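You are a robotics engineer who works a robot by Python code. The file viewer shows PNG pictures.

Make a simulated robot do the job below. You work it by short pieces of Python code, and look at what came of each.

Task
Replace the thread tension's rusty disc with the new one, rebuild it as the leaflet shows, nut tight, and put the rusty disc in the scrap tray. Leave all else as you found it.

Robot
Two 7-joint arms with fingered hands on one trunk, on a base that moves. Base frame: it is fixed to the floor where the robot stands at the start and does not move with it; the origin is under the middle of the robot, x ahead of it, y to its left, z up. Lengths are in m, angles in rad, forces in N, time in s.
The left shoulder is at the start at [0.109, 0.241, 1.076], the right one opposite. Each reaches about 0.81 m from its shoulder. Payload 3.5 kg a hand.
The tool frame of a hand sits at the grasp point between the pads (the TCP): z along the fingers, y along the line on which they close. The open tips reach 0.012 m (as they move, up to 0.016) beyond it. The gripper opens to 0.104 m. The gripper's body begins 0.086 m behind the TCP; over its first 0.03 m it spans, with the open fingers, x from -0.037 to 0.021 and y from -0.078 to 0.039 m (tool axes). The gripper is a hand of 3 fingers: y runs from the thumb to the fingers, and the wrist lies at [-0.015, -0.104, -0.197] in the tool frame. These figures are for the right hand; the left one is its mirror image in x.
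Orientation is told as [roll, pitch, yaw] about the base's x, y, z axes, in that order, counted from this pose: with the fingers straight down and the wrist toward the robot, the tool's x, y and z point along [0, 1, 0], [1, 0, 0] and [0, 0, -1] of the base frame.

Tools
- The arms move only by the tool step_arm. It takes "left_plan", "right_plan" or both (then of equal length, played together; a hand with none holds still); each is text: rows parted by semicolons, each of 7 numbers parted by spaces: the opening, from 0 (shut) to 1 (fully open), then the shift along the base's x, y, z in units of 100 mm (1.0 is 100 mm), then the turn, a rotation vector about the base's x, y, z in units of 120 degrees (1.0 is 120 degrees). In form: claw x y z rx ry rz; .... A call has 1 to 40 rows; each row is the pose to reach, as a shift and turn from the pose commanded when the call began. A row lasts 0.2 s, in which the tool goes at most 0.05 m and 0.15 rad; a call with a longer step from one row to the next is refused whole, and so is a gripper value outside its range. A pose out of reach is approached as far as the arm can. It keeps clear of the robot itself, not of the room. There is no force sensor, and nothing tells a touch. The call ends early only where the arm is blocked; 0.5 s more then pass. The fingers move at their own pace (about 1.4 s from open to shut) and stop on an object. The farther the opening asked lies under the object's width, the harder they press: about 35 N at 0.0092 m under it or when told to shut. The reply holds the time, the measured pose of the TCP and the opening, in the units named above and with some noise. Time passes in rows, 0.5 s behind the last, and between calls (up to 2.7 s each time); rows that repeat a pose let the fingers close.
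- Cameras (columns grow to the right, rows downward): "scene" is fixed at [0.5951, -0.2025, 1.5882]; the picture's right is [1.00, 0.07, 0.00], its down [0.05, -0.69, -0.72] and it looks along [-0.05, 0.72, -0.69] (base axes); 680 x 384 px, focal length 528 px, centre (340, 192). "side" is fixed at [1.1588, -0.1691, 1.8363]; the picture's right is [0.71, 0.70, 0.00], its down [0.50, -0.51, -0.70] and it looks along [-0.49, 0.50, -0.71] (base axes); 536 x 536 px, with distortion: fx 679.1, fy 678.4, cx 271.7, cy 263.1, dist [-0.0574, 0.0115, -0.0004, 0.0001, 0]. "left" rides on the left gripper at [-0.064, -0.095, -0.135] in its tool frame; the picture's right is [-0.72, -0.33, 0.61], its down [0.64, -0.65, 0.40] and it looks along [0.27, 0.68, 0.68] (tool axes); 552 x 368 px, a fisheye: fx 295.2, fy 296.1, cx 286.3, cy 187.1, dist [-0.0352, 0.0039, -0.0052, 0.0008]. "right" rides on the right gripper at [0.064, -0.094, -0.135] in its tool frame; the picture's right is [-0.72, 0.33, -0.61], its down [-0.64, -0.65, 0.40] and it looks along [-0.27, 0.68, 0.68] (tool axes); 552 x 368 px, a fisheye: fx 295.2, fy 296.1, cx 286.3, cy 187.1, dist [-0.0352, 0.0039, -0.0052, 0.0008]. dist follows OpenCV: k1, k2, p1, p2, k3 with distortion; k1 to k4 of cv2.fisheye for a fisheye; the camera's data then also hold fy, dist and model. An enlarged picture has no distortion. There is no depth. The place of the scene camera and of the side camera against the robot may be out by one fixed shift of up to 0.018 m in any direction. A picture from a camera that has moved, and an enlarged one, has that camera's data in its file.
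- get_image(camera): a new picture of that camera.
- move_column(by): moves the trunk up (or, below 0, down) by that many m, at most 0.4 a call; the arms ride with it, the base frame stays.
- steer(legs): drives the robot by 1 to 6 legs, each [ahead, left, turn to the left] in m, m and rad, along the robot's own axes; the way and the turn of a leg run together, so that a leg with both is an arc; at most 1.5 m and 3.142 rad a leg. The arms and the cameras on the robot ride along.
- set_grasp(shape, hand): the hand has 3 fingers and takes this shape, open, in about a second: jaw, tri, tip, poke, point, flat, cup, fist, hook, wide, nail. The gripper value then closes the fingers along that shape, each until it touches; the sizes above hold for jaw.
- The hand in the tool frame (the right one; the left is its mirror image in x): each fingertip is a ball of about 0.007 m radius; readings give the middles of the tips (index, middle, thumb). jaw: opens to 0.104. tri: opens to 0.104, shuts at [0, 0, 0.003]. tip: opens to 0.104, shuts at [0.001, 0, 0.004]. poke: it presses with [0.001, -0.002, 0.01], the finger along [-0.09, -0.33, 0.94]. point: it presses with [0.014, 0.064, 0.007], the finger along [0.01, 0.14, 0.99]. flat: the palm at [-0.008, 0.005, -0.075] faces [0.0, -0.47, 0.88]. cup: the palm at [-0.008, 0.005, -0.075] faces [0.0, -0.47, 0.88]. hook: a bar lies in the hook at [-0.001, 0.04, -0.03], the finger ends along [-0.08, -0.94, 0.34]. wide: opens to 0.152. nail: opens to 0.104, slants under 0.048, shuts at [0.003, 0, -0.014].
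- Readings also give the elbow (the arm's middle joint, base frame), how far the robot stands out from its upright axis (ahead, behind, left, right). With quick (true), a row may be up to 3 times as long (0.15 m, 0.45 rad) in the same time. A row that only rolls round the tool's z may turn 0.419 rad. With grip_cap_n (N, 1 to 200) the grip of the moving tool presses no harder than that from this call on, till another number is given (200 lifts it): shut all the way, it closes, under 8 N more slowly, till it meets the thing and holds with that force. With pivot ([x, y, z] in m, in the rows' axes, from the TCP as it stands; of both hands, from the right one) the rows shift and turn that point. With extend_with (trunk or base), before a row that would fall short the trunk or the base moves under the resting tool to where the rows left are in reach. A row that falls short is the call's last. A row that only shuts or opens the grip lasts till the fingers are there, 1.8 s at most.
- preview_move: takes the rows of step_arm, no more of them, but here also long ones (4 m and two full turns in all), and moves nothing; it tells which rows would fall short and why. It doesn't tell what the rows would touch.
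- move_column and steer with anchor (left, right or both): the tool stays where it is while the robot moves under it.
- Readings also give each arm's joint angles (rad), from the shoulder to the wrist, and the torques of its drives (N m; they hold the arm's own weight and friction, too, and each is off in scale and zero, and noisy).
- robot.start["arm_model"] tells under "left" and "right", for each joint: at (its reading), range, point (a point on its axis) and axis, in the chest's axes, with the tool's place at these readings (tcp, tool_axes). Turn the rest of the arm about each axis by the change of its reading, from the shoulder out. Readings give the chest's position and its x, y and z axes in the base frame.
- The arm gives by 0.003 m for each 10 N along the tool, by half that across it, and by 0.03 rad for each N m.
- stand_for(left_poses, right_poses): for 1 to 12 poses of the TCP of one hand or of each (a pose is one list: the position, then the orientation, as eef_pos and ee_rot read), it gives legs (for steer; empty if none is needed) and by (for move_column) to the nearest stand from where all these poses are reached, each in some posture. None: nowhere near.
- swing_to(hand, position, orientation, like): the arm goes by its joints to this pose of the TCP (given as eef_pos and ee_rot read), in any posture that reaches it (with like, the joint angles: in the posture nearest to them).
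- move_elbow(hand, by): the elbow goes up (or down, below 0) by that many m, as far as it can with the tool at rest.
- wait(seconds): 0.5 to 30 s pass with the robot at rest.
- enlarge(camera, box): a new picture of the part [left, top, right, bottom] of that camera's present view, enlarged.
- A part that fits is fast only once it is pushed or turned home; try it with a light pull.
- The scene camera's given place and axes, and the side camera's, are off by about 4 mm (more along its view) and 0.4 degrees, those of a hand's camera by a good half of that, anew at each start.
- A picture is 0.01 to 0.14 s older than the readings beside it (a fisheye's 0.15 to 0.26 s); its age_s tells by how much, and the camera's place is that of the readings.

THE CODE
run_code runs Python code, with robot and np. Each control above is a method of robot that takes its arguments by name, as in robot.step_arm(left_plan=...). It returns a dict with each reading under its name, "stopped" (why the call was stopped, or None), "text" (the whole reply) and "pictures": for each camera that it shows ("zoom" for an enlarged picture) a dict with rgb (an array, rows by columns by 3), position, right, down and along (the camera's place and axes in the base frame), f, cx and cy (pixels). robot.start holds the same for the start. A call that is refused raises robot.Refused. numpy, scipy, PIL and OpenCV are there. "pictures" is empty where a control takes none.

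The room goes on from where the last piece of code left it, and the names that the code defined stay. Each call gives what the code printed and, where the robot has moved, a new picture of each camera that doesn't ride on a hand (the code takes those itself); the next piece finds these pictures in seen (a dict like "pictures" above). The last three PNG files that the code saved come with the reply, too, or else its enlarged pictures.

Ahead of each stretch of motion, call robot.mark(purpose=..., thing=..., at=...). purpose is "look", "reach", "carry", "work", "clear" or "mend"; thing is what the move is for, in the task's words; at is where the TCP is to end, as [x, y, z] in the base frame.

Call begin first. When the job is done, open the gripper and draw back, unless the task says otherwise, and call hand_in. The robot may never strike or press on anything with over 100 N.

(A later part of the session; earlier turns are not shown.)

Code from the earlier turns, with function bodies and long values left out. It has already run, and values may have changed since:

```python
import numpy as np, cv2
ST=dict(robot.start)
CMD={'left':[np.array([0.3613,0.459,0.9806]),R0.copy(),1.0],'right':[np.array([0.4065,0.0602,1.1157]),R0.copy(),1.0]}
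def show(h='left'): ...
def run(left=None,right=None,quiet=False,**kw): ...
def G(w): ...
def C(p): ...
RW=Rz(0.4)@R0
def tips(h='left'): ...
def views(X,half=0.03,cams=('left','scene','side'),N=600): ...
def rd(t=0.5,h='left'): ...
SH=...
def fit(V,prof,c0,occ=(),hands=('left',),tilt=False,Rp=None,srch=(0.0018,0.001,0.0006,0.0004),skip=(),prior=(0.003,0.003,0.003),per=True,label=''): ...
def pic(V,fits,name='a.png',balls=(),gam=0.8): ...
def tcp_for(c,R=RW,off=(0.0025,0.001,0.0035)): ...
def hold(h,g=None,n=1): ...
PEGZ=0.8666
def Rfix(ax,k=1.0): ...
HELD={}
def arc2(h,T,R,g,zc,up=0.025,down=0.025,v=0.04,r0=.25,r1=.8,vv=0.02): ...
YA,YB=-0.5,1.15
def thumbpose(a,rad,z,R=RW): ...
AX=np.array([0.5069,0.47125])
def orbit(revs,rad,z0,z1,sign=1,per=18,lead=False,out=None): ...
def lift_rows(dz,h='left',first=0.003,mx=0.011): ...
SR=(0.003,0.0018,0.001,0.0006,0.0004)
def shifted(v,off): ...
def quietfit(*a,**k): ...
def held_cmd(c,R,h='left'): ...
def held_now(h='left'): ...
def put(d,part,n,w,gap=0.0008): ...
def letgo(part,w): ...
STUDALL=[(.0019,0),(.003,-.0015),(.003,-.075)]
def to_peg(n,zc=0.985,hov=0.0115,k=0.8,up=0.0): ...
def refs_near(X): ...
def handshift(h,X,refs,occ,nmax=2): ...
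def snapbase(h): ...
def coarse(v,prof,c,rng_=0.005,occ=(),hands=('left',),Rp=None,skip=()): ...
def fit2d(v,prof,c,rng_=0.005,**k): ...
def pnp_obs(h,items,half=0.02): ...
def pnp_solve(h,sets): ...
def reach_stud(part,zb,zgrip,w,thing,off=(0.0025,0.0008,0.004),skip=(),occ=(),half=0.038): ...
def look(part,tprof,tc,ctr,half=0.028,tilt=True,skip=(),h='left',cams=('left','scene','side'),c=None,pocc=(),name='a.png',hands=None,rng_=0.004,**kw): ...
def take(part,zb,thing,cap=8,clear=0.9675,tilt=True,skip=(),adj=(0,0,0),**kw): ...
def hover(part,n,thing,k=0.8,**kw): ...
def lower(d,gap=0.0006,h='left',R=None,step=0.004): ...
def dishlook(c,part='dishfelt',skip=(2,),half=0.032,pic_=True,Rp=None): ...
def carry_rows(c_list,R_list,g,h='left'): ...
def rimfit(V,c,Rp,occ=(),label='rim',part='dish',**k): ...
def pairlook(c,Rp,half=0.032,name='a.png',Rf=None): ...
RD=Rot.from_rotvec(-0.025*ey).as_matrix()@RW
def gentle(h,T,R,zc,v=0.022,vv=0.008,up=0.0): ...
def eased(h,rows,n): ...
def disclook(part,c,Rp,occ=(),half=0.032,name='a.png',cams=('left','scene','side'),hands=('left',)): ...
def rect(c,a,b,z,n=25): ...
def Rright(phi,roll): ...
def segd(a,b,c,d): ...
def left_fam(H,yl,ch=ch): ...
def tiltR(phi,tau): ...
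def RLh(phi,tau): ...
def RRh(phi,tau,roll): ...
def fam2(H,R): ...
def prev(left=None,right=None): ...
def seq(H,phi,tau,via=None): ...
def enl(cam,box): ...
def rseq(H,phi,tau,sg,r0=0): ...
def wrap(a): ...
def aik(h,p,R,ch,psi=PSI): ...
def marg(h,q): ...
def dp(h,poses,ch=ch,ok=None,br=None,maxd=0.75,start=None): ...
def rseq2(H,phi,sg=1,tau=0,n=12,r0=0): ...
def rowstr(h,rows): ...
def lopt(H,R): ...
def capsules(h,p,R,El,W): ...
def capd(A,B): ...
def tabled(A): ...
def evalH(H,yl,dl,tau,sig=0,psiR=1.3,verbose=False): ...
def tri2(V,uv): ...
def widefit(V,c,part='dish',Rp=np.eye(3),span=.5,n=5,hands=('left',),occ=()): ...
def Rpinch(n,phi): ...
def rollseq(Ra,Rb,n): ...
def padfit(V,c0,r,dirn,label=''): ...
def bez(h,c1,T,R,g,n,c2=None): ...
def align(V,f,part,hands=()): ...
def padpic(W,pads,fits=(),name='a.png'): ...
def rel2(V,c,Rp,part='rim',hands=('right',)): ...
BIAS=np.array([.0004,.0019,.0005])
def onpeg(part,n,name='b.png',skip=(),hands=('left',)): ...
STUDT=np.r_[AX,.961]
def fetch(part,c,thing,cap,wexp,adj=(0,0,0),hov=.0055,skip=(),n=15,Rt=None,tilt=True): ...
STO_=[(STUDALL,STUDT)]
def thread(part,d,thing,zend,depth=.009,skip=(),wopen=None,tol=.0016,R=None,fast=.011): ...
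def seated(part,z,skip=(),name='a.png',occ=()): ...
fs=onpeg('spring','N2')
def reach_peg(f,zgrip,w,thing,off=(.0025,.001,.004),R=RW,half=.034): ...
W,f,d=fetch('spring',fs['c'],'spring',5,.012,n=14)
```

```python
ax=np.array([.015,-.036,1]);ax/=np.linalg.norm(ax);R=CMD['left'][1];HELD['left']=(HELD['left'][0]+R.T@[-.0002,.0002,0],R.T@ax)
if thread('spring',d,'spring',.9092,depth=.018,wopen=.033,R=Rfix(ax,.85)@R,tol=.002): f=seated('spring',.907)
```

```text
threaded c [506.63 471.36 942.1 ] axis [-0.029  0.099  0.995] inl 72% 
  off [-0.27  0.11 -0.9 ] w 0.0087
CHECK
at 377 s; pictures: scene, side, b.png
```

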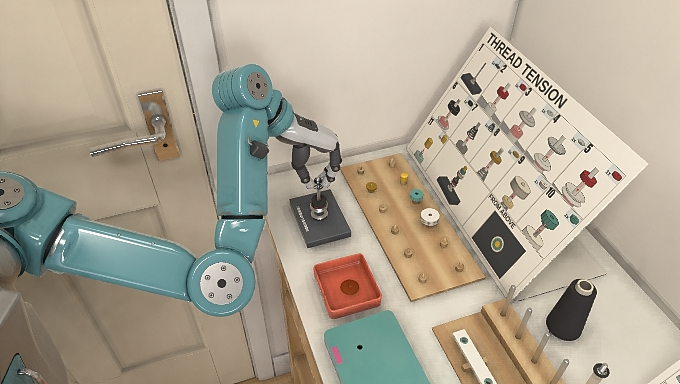

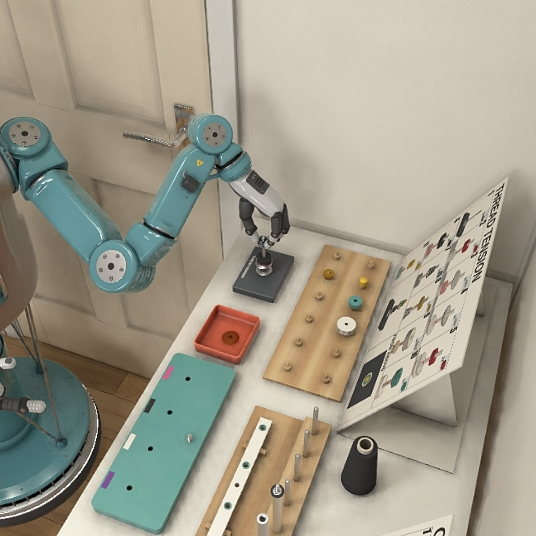

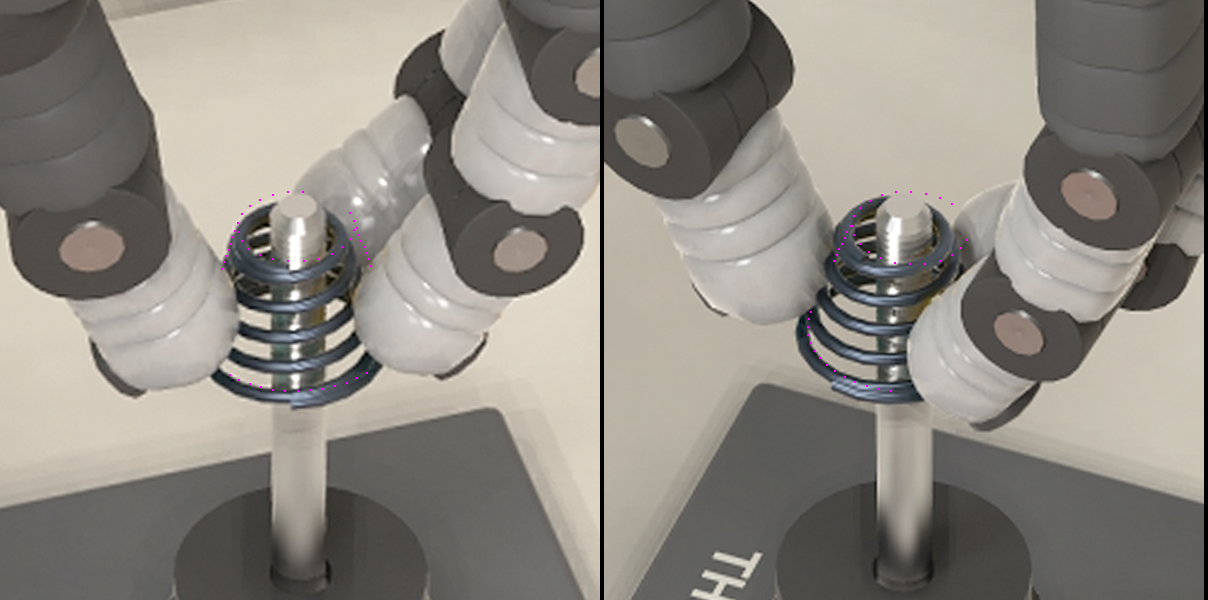

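```python
p,R,g=CMD['left'];l=[(p+[.0006,.0003,-z],R,g) for z in(.004,.01,.018,.025,.029,.0315)]
robot.mark(purpose='carry',thing='spring onto the stud',at=list(l[-1][0]));run(l,quiet=True);show()
robot.mark(purpose='clear',thing='spring',at=list(CMD['left'][0]));run(hold('left',G(.036)),quiet=True)
f=seated('spring',.907);fbr=onpeg('brass','N1')
```

```text
left t 379.1 pos [0.5083 0.4702 0.9231] err mm [ 0.4  1.2 -0.5] rot [-0.032, 0.005, 0.401] rerr [-0.001  0.005  0.001] w 0.0098
   tips [[-0.0063, 0.0117, 0.0041], [0.0123, 0.0092, 0.0044], [-0.0002, -0.0143, 0.0033]] 
   q [1.244, -0.04, 0.829, 1.995, 2.641, 2.012, 2.41] tq [12.77, 1.76, -3.85, 1.25, 0.44, -0.56, -0.1] elbow [0.3708, 0.2512, 0.9264] ey 0.081
spring seated c [507.17 471.53 907.27] axis [ 0.006 -0.045  0.999] inl 83% 
brass on peg c [602.04 554.06 866.64] axis  inl 96% 
   [0.22 0.45 0.04]
at 382 s; pictures: scene, side, a.png, b.png
```

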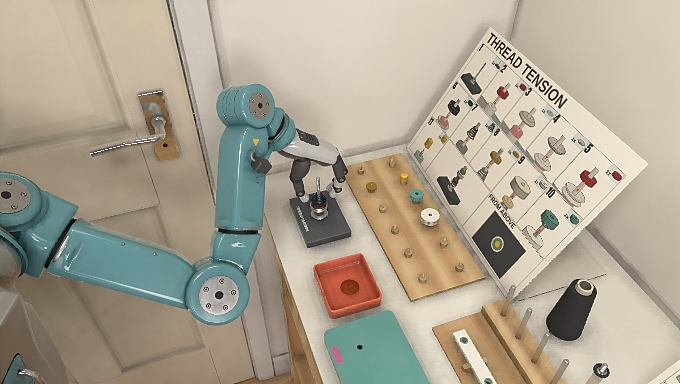

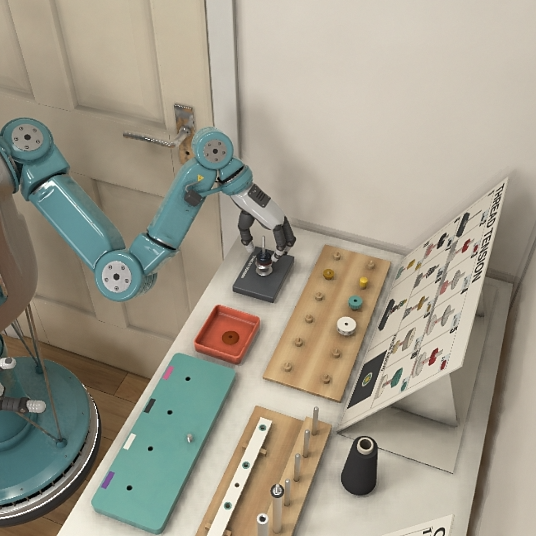

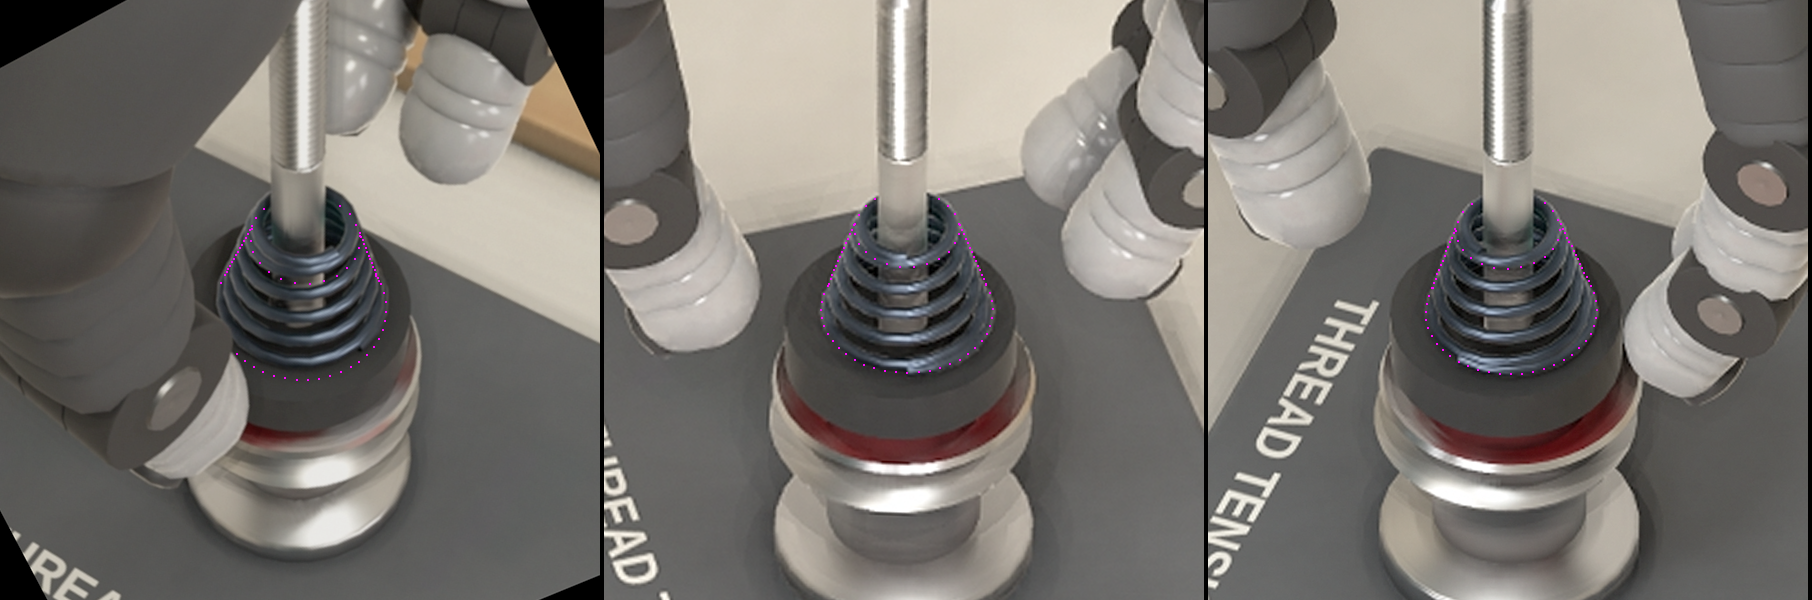

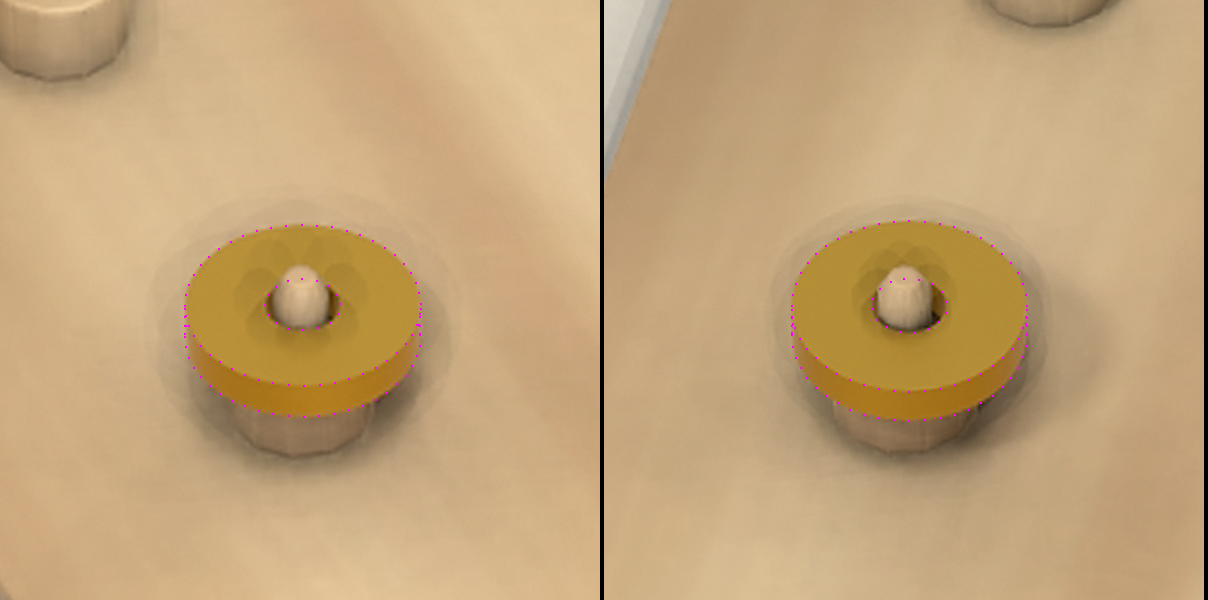

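```python
V=reach_peg(fbr,.002,.036,'brass washer',R=RD)
```

```text
left t 385.5 pos [0.6029 0.5509 0.8729] err mm [1.3 1.5 0.8] rot [0.005, -0.02, 0.397] rerr [ 0.002  0.006 -0.003] w 0.0343
   tips [[-0.006, 0.0246, 0.0043], [0.0115, 0.0257, 0.0041], [0.0004, -0.0263, 0.0033]] 
   q [1.438, 0.042, 1.094, 1.408, 2.555, 1.491, 2.354] tq [14.91, 2.23, -4.66, 1.94, 0.58, -0.5, -0.1] elbow [0.3921, 0.2802, 0.9751] ey 0.099
[array([-7.7, 25.4, -2.3]), array([ 9.8, 26.6, -2.6]), array([ -1.2, -25.5,  -3.6])]
at 386 s; pictures: scene, side, a.png
```

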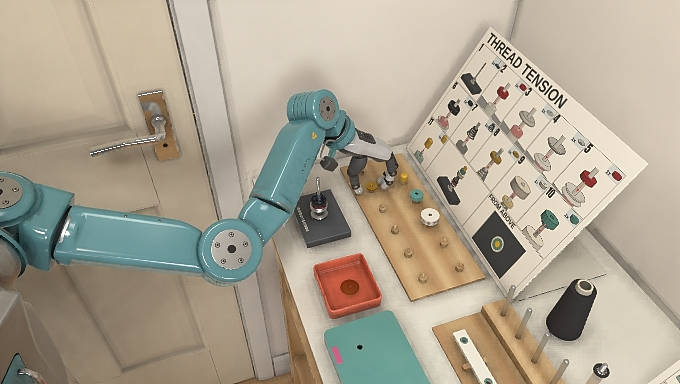

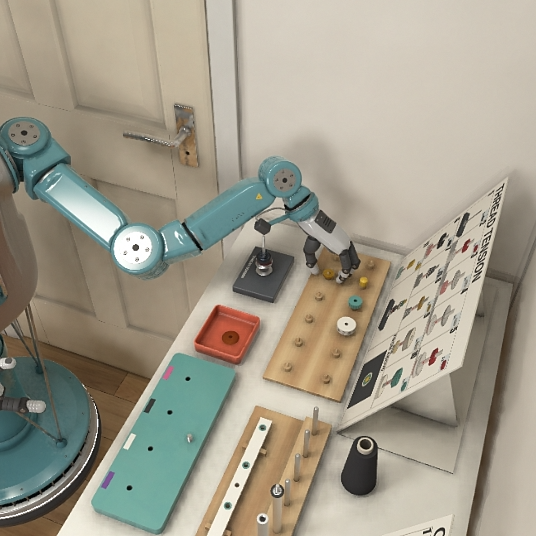

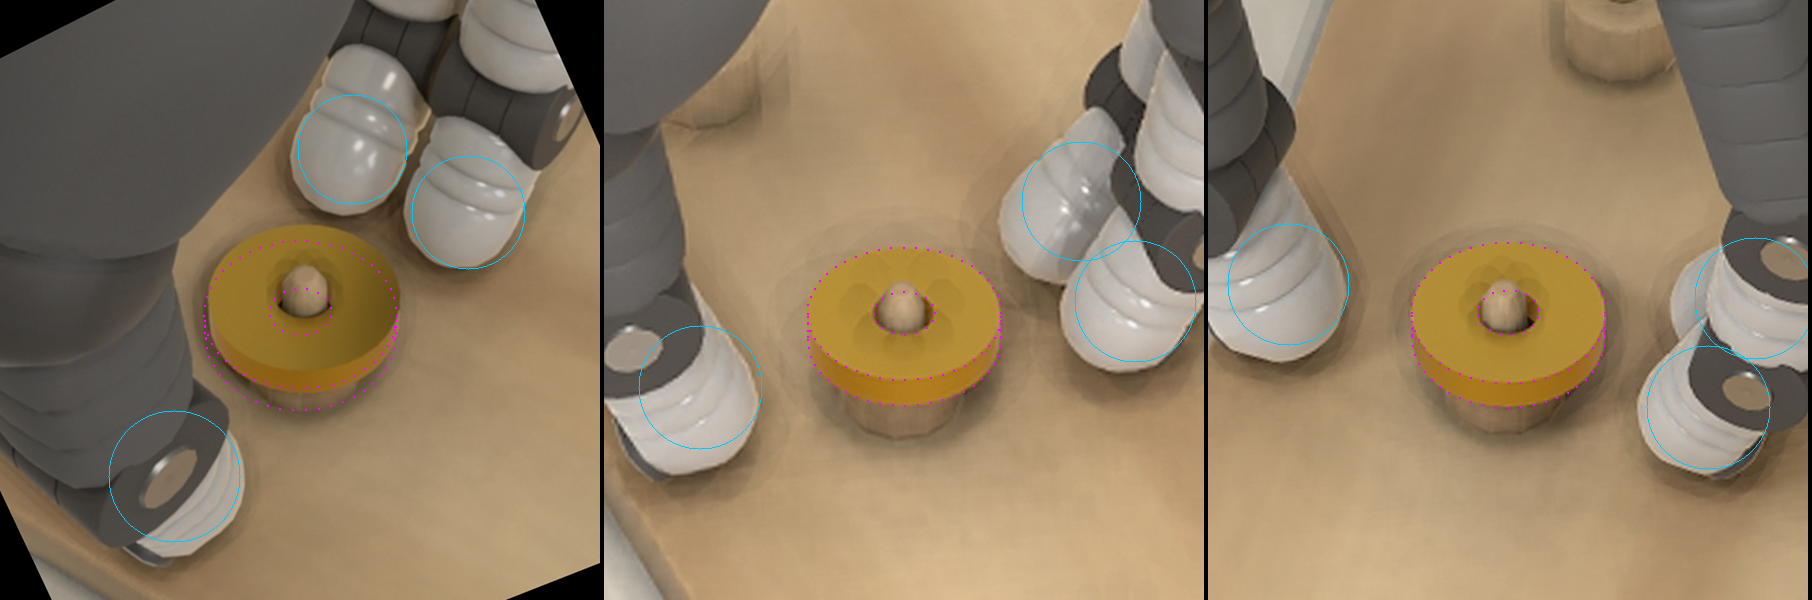

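```python
W,f,d=fetch('brass',fbr['c'],'brass washer',5,.017,n=14,hov=.0075)
```

```text
grip w 0.0151 [[-0.0062, 0.0143, 0.0039], [0.011, 0.0138, 0.0043], [-0.0001, -0.0156, 0.0029]]
  in tool [4.09 2.07 5.49] [ 0.     0.025 -1.   ]
left t 391.9 pos [0.5075 0.4685 0.9743] err mm [ 0.3  0.8 -0.7] rot [-0.002, -0.025, 0.398] rerr [-0.002 -0.001 -0.002] w 0.0138
   tips [[-0.0063, 0.0134, 0.0044], [0.011, 0.0138, 0.0043], [-0.0001, -0.0156, 0.0029]] 
   q [1.426, -0.082, 0.831, 1.983, 2.45, 2.012, 2.29] tq [13.28, 1.73, -3.78, 0.33, 0.54, -0.49, -0.1] elbow [0.3943, 0.2368, 0.9778] ey 0.059
fixed cams c [506.45 471.34 969.96] axis [ 0.004 -0.022  1.   ] inl 100%  scene(0.05,0.06|100% 78) side(-0.00,-0.07|100% 81)
  hand cam off [-0.56 -0.48] 3-view [-0.02  0.03 -0.04] [ 0.007 -0.02   1.   ]
  in tool [3.69 0.6  5.06] [-0.021  0.024 -1.   ]
  part-target mm [-0.47  0.12  8.93]
at 393 s; pictures: scene, side, a.png
```

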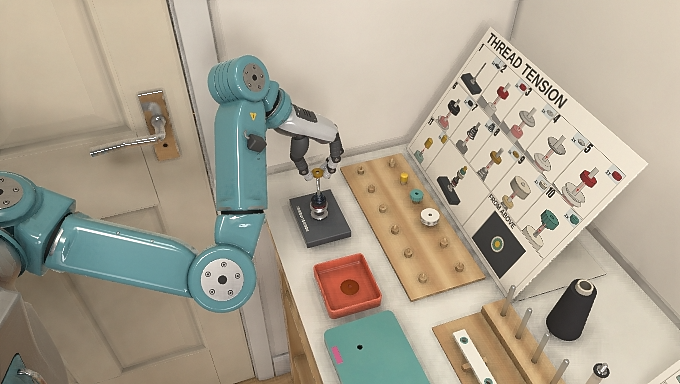

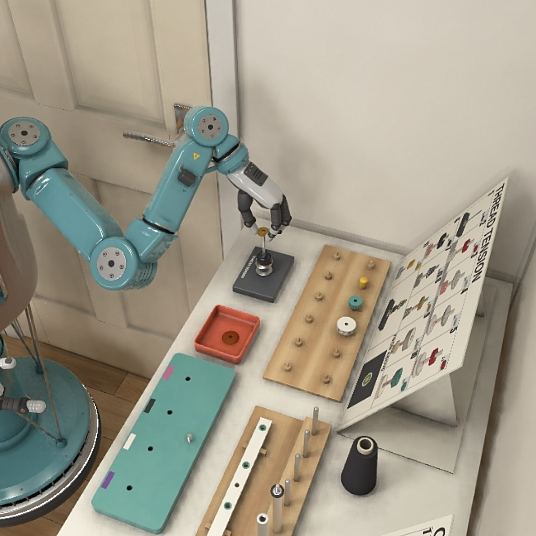

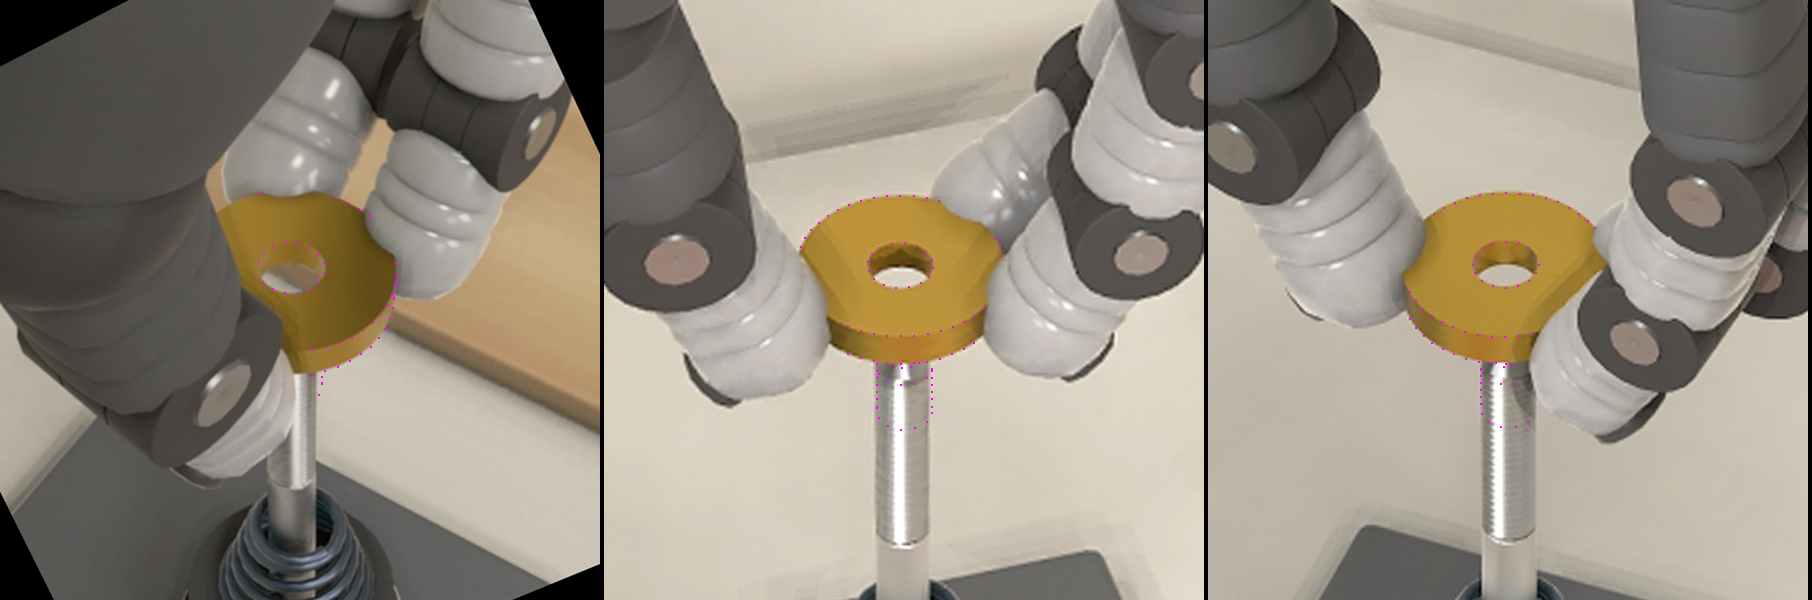

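```python
if thread('brass',d,'brass washer',.9250,depth=.008,wopen=.04,tol=.002):
    f=seated('brass',.9233,name='c.png');fdl=onpeg('dial','F3')
```

```text
threaded c [506.61 470.93 951.99] axis [-0.003 -0.044  0.999] inl 98% 
  off [-0.29 -0.32 -1.01] w 0.0123
left t 397.1 pos [0.5082 0.4662 0.9307] err mm [ 0.4 -1.6 -0.4] rot [-0.002, -0.025, 0.398] rerr [-0.002 -0.001 -0.002] w 0.0112
   tips [[-0.0063, 0.0134, 0.0044], [0.0111, 0.0143, 0.0045], [0.0007, -0.0163, 0.0032]] 
   q [1.227, -0.04, 0.794, 2.023, 2.649, 2.009, 2.417] tq [12.12, 1.59, -3.32, 1.52, 0.46, -0.56, -0.12] elbow [0.3719, 0.2508, 0.9244] ey 0.081
brass seated c [506.48 471.55 923.16] axis [-0.007  0.001  1.   ] inl 99% 
dial on peg c [712.23 476.27 866.83] axis  inl 93% 
   [-0.07  0.45  0.23]
at 400 s; pictures: scene, side, c.png, b.png
```

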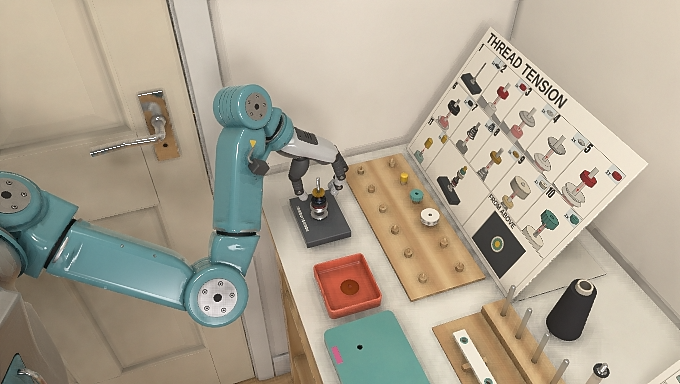

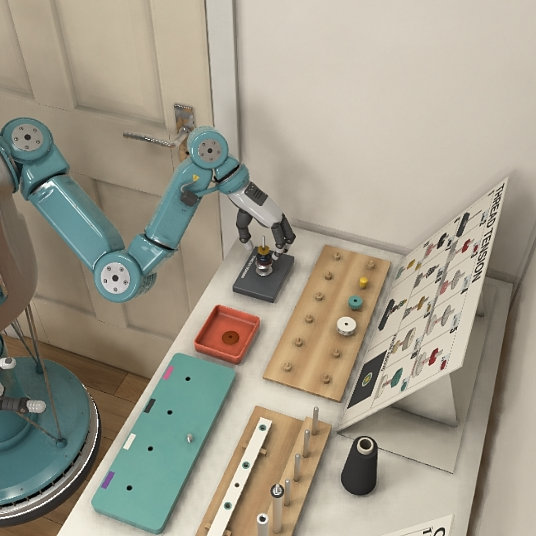

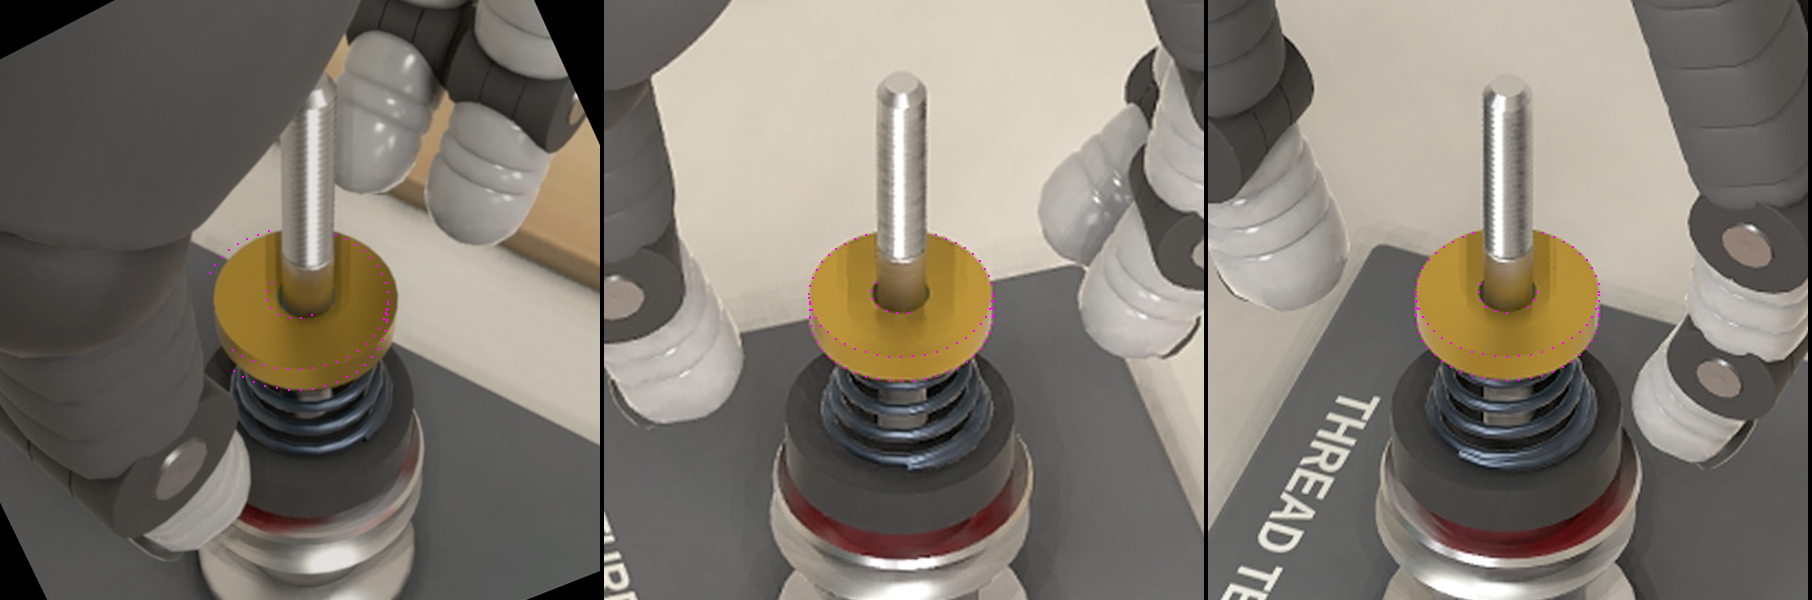

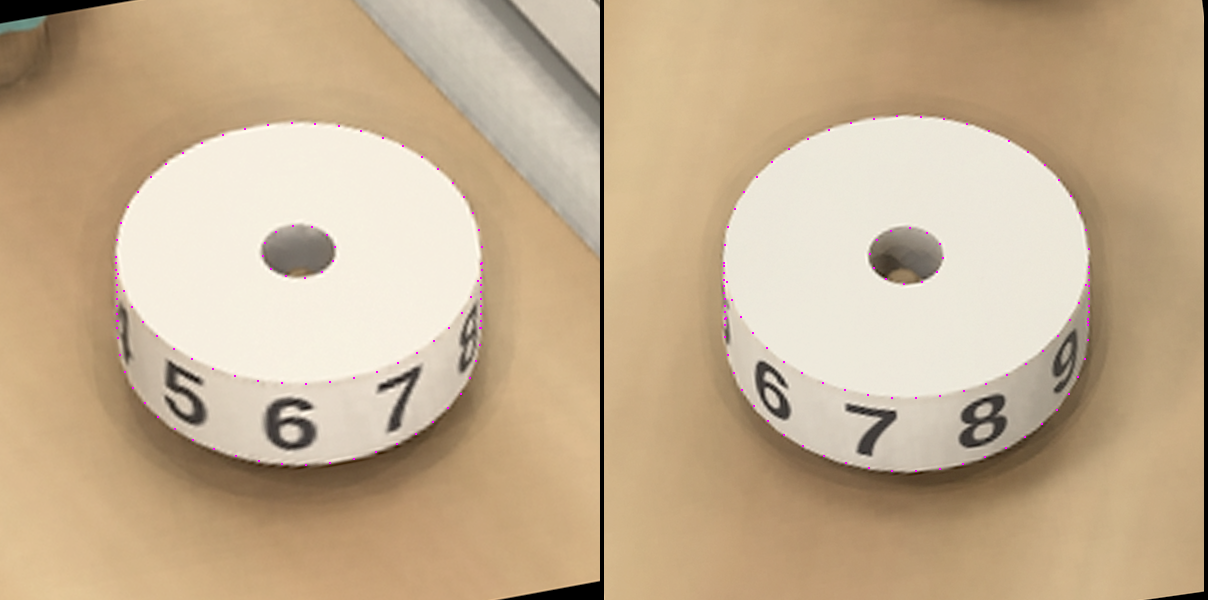

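```python
V=reach_peg(fdl,.0055,.046,'dial',half=.04)
```

```text
left t 404.1 pos [0.7122 0.4708 0.8762] err mm [ 0.3 -0.9  0.6] rot [0.0, -0.002, 0.397] rerr [ 0.001 -0.002 -0.003] w 0.0456
   tips [[-0.0062, 0.0302, 0.0036], [0.0109, 0.03, 0.0046], [-0.0001, -0.0306, 0.0024]] 
   q [1.499, 0.042, 0.866, 0.969, 2.506, 1.304, 2.786] tq [17.18, 1.65, -3.47, 2.8, 0.35, -0.57, -0.07] elbow [0.3973, 0.2728, 0.9968] ey 0.091
[array([-9.7, 29.1, -6.3]), array([ 7.4, 29. , -5.3]), array([ -3.4, -31.6,  -7.4])]
at 405 s; pictures: scene, side, a.png
```

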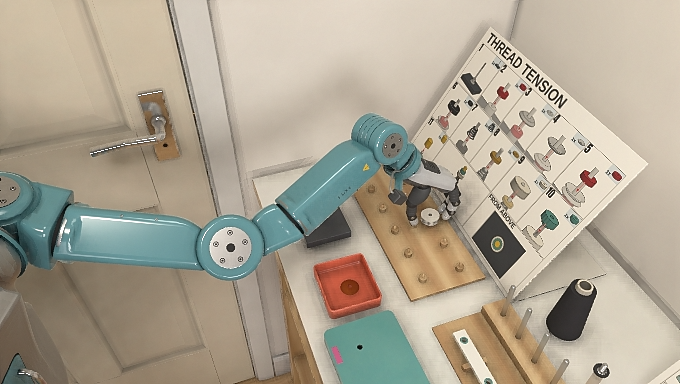

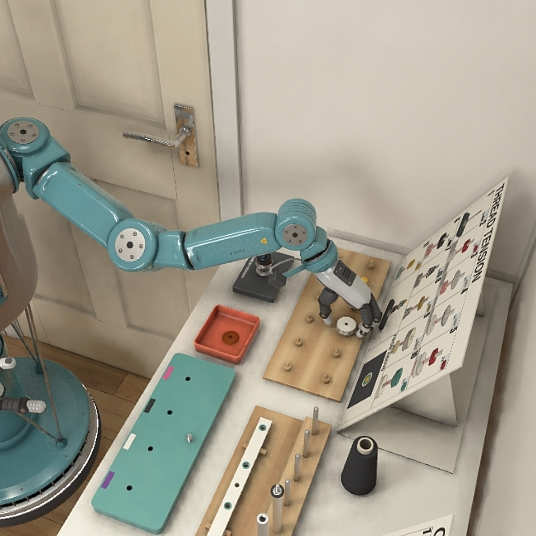

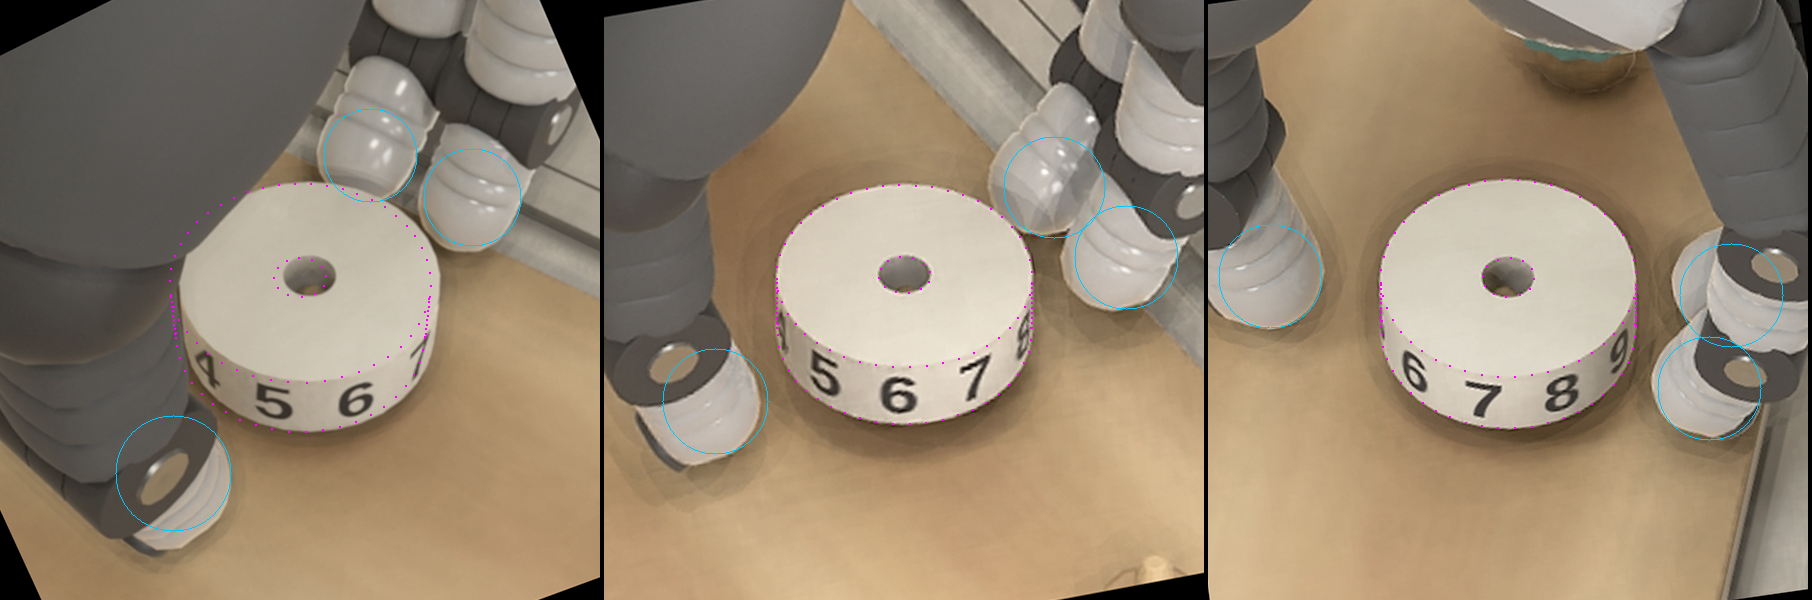

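```python
W,f,d=fetch('dial',fdl['c'],'dial',8,.029,adj=(.0009,.0013,-.0005),n=16)
```

```text
grip w 0.0281 [[-0.0062, 0.0203, 0.0032], [0.011, 0.0204, 0.0035], [-0.0002, -0.0221, 0.0025]]
  in tool [3.25 0.77 8.27] [-0. -0. -1.]
left t 411.0 pos [0.5076 0.4687 0.9757] err mm [-0.6 -0.3 -0.1] rot [0.0, -0.002, 0.397] rerr [ 0.001 -0.002 -0.003] w 0.0264
   tips [[-0.0066, 0.0198, 0.0042], [0.0114, 0.0194, 0.004], [-0.0002, -0.0221, 0.0025]] 
   q [1.45, -0.089, 0.845, 1.96, 2.409, 2.004, 2.271] tq [13.24, 1.12, -4.32, 0.39, 0.48, -0.47, -0.09] elbow [0.4005, 0.2374, 0.9829] ey 0.057
fixed cams c [506.26 471.27 967.1 ] axis [0.005 0.008 1.   ] inl 97%  scene(0.04,0.06|98% 100) side(0.02,-0.08|97% 99)
  hand cam off [-0.3  -1.15] 3-view [-0.01 -0.01 -0.01] [0.006 0.009 1.   ]
  in tool [ 2.81 -0.92  8.67] [ 0.007  0.009 -1.   ]
  part-target mm [-0.65  0.01  6.1 ]
at 412 s; pictures: scene, side, a.png
```

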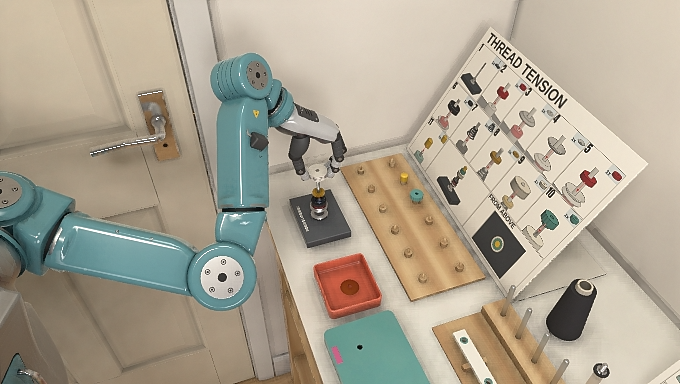

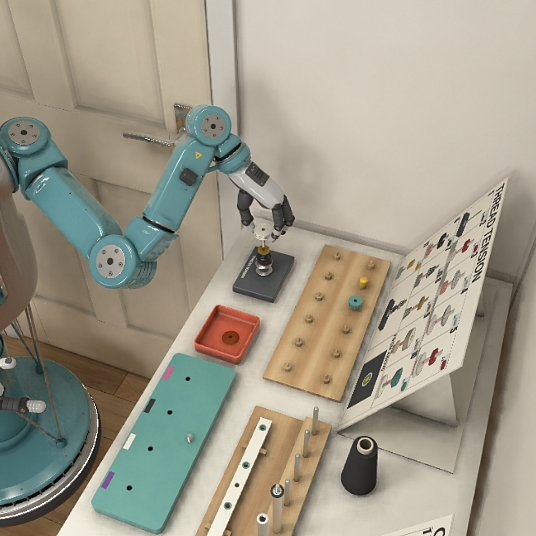

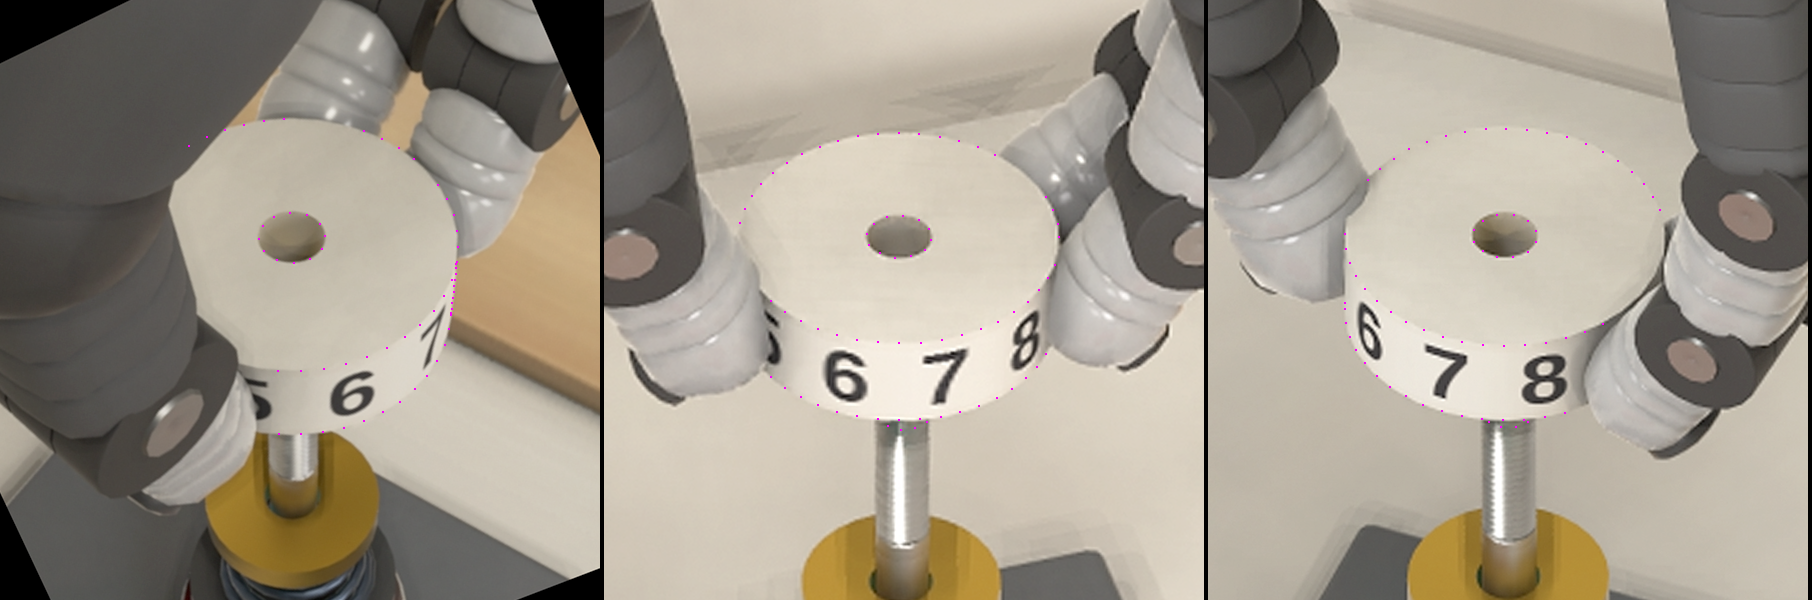

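```python
if thread('dial',d,'dial',.9284,depth=.013,wopen=.046,tol=.002):
    f=seated('dial',.9274,name='c.png');fn=onpeg('nut','F2')
print(YA,YB)
```

```text
threaded c [507.17 472.   948.41] axis [-0.001  0.005  1.   ] inl 97% 
  off [0.27 0.75 0.41] w 0.0264
left t 416.0 pos [0.5079 0.4684 0.9361] err mm [-0.8 -0.2 -0.6] rot [0.0, -0.004, 0.397] rerr [ 0.002 -0.004 -0.003] w 0.0264
   tips [[-0.0076, 0.0184, 0.0042], [0.0106, 0.0188, 0.0038], [0.0004, -0.0217, 0.0032]] 
   q [1.276, -0.051, 0.806, 1.997, 2.588, 2.011, 2.381] tq [12.13, 2.14, -3.48, 0.91, 0.5, -0.58, -0.05] elbow [0.379, 0.2454, 0.9361] ey 0.073
dial seated c [506.44 471.55 926.88] axis [-0.006  0.003  1.   ] inl 98% 
nut on peg c [689.02 528.85 866.84] axis  inl 89% 
   [-0.04 -0.15  0.24]
-0.5 1.15
at 419 s; pictures: scene, side, c.png, b.png
```

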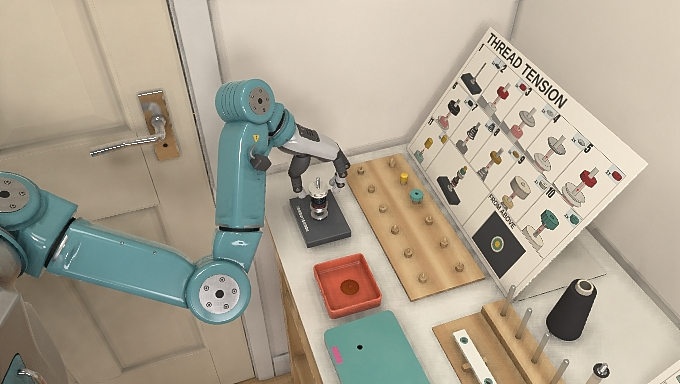

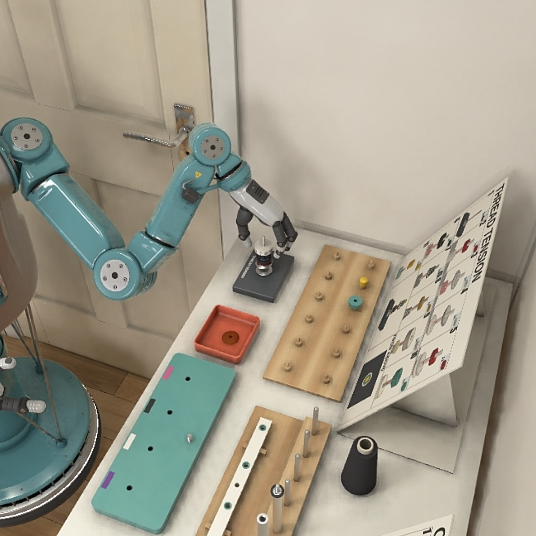

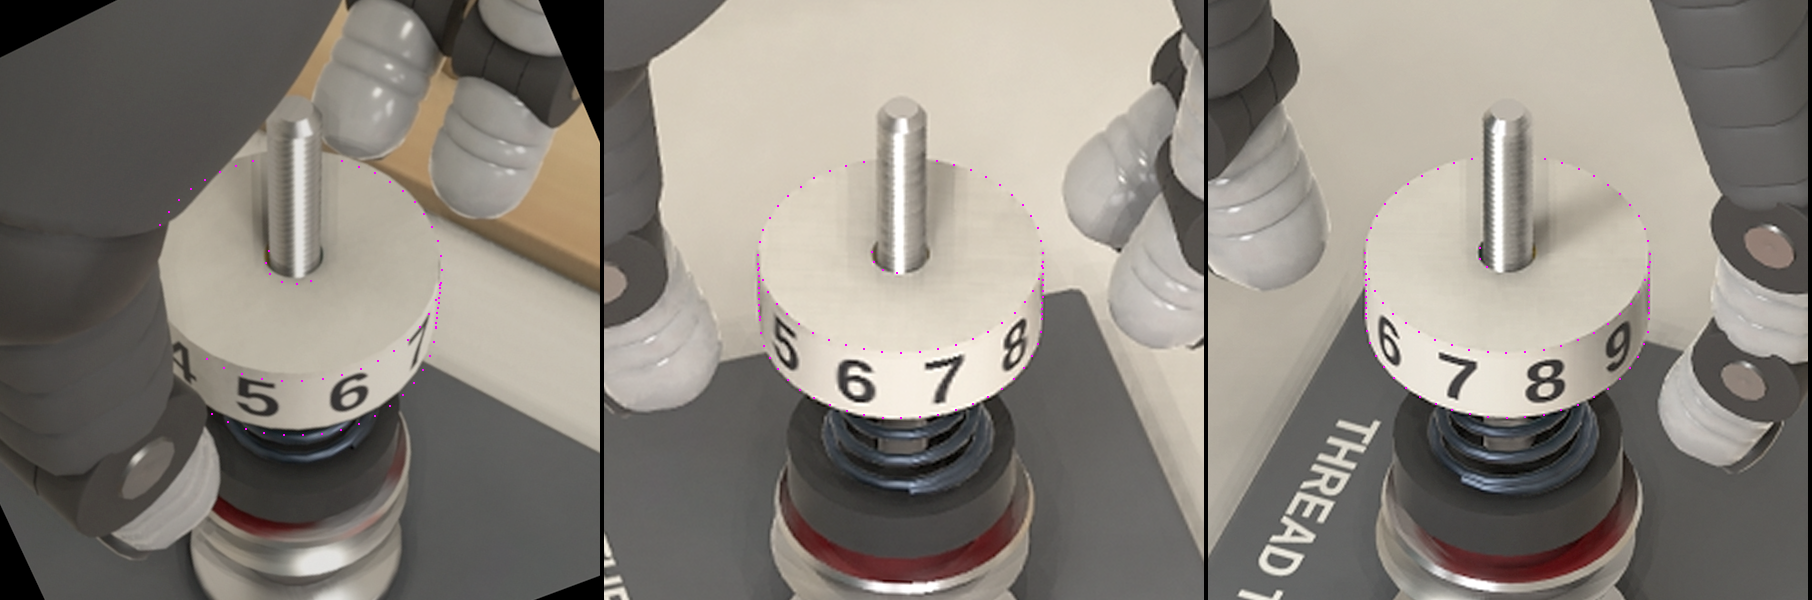

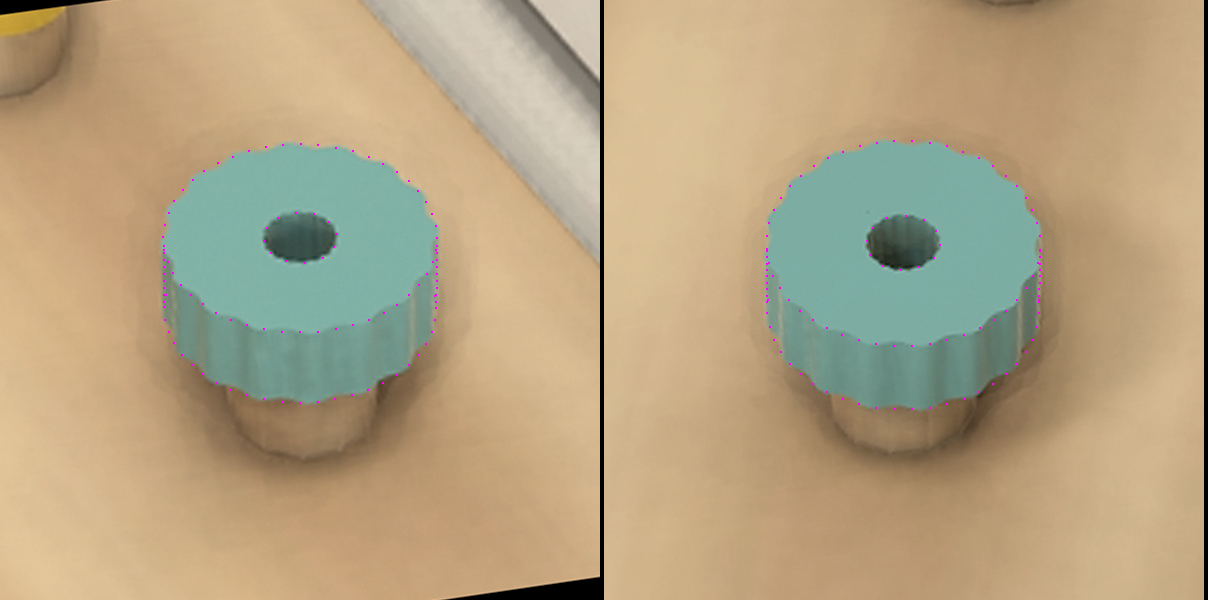

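```python
V=reach_peg(fn,.0083,.04,'nut',half=.036)
```

```text
left t 422.6 pos [0.6891 0.5252 0.8787] err mm [0.4 0.9 0.3] rot [0.0, -0.002, 0.397] rerr [ 0.001 -0.002 -0.003] w 0.0401
   tips [[-0.0064, 0.0267, 0.0049], [0.0122, 0.0272, 0.0033], [-0.0006, -0.028, 0.0031]] 
   q [1.538, 0.131, 0.972, 0.944, 2.498, 1.299, 2.656] tq [16.54, 1.56, -3.65, 2.66, 0.38, -0.62, -0.06] elbow [0.3973, 0.3029, 1.0068] ey 0.118
[array([-8.3, 26.4, -7.5]), array([10.3, 27. , -9.1]), array([ -2.3, -28.2,  -9.2])]
at 423 s; pictures: scene, side, a.png
```

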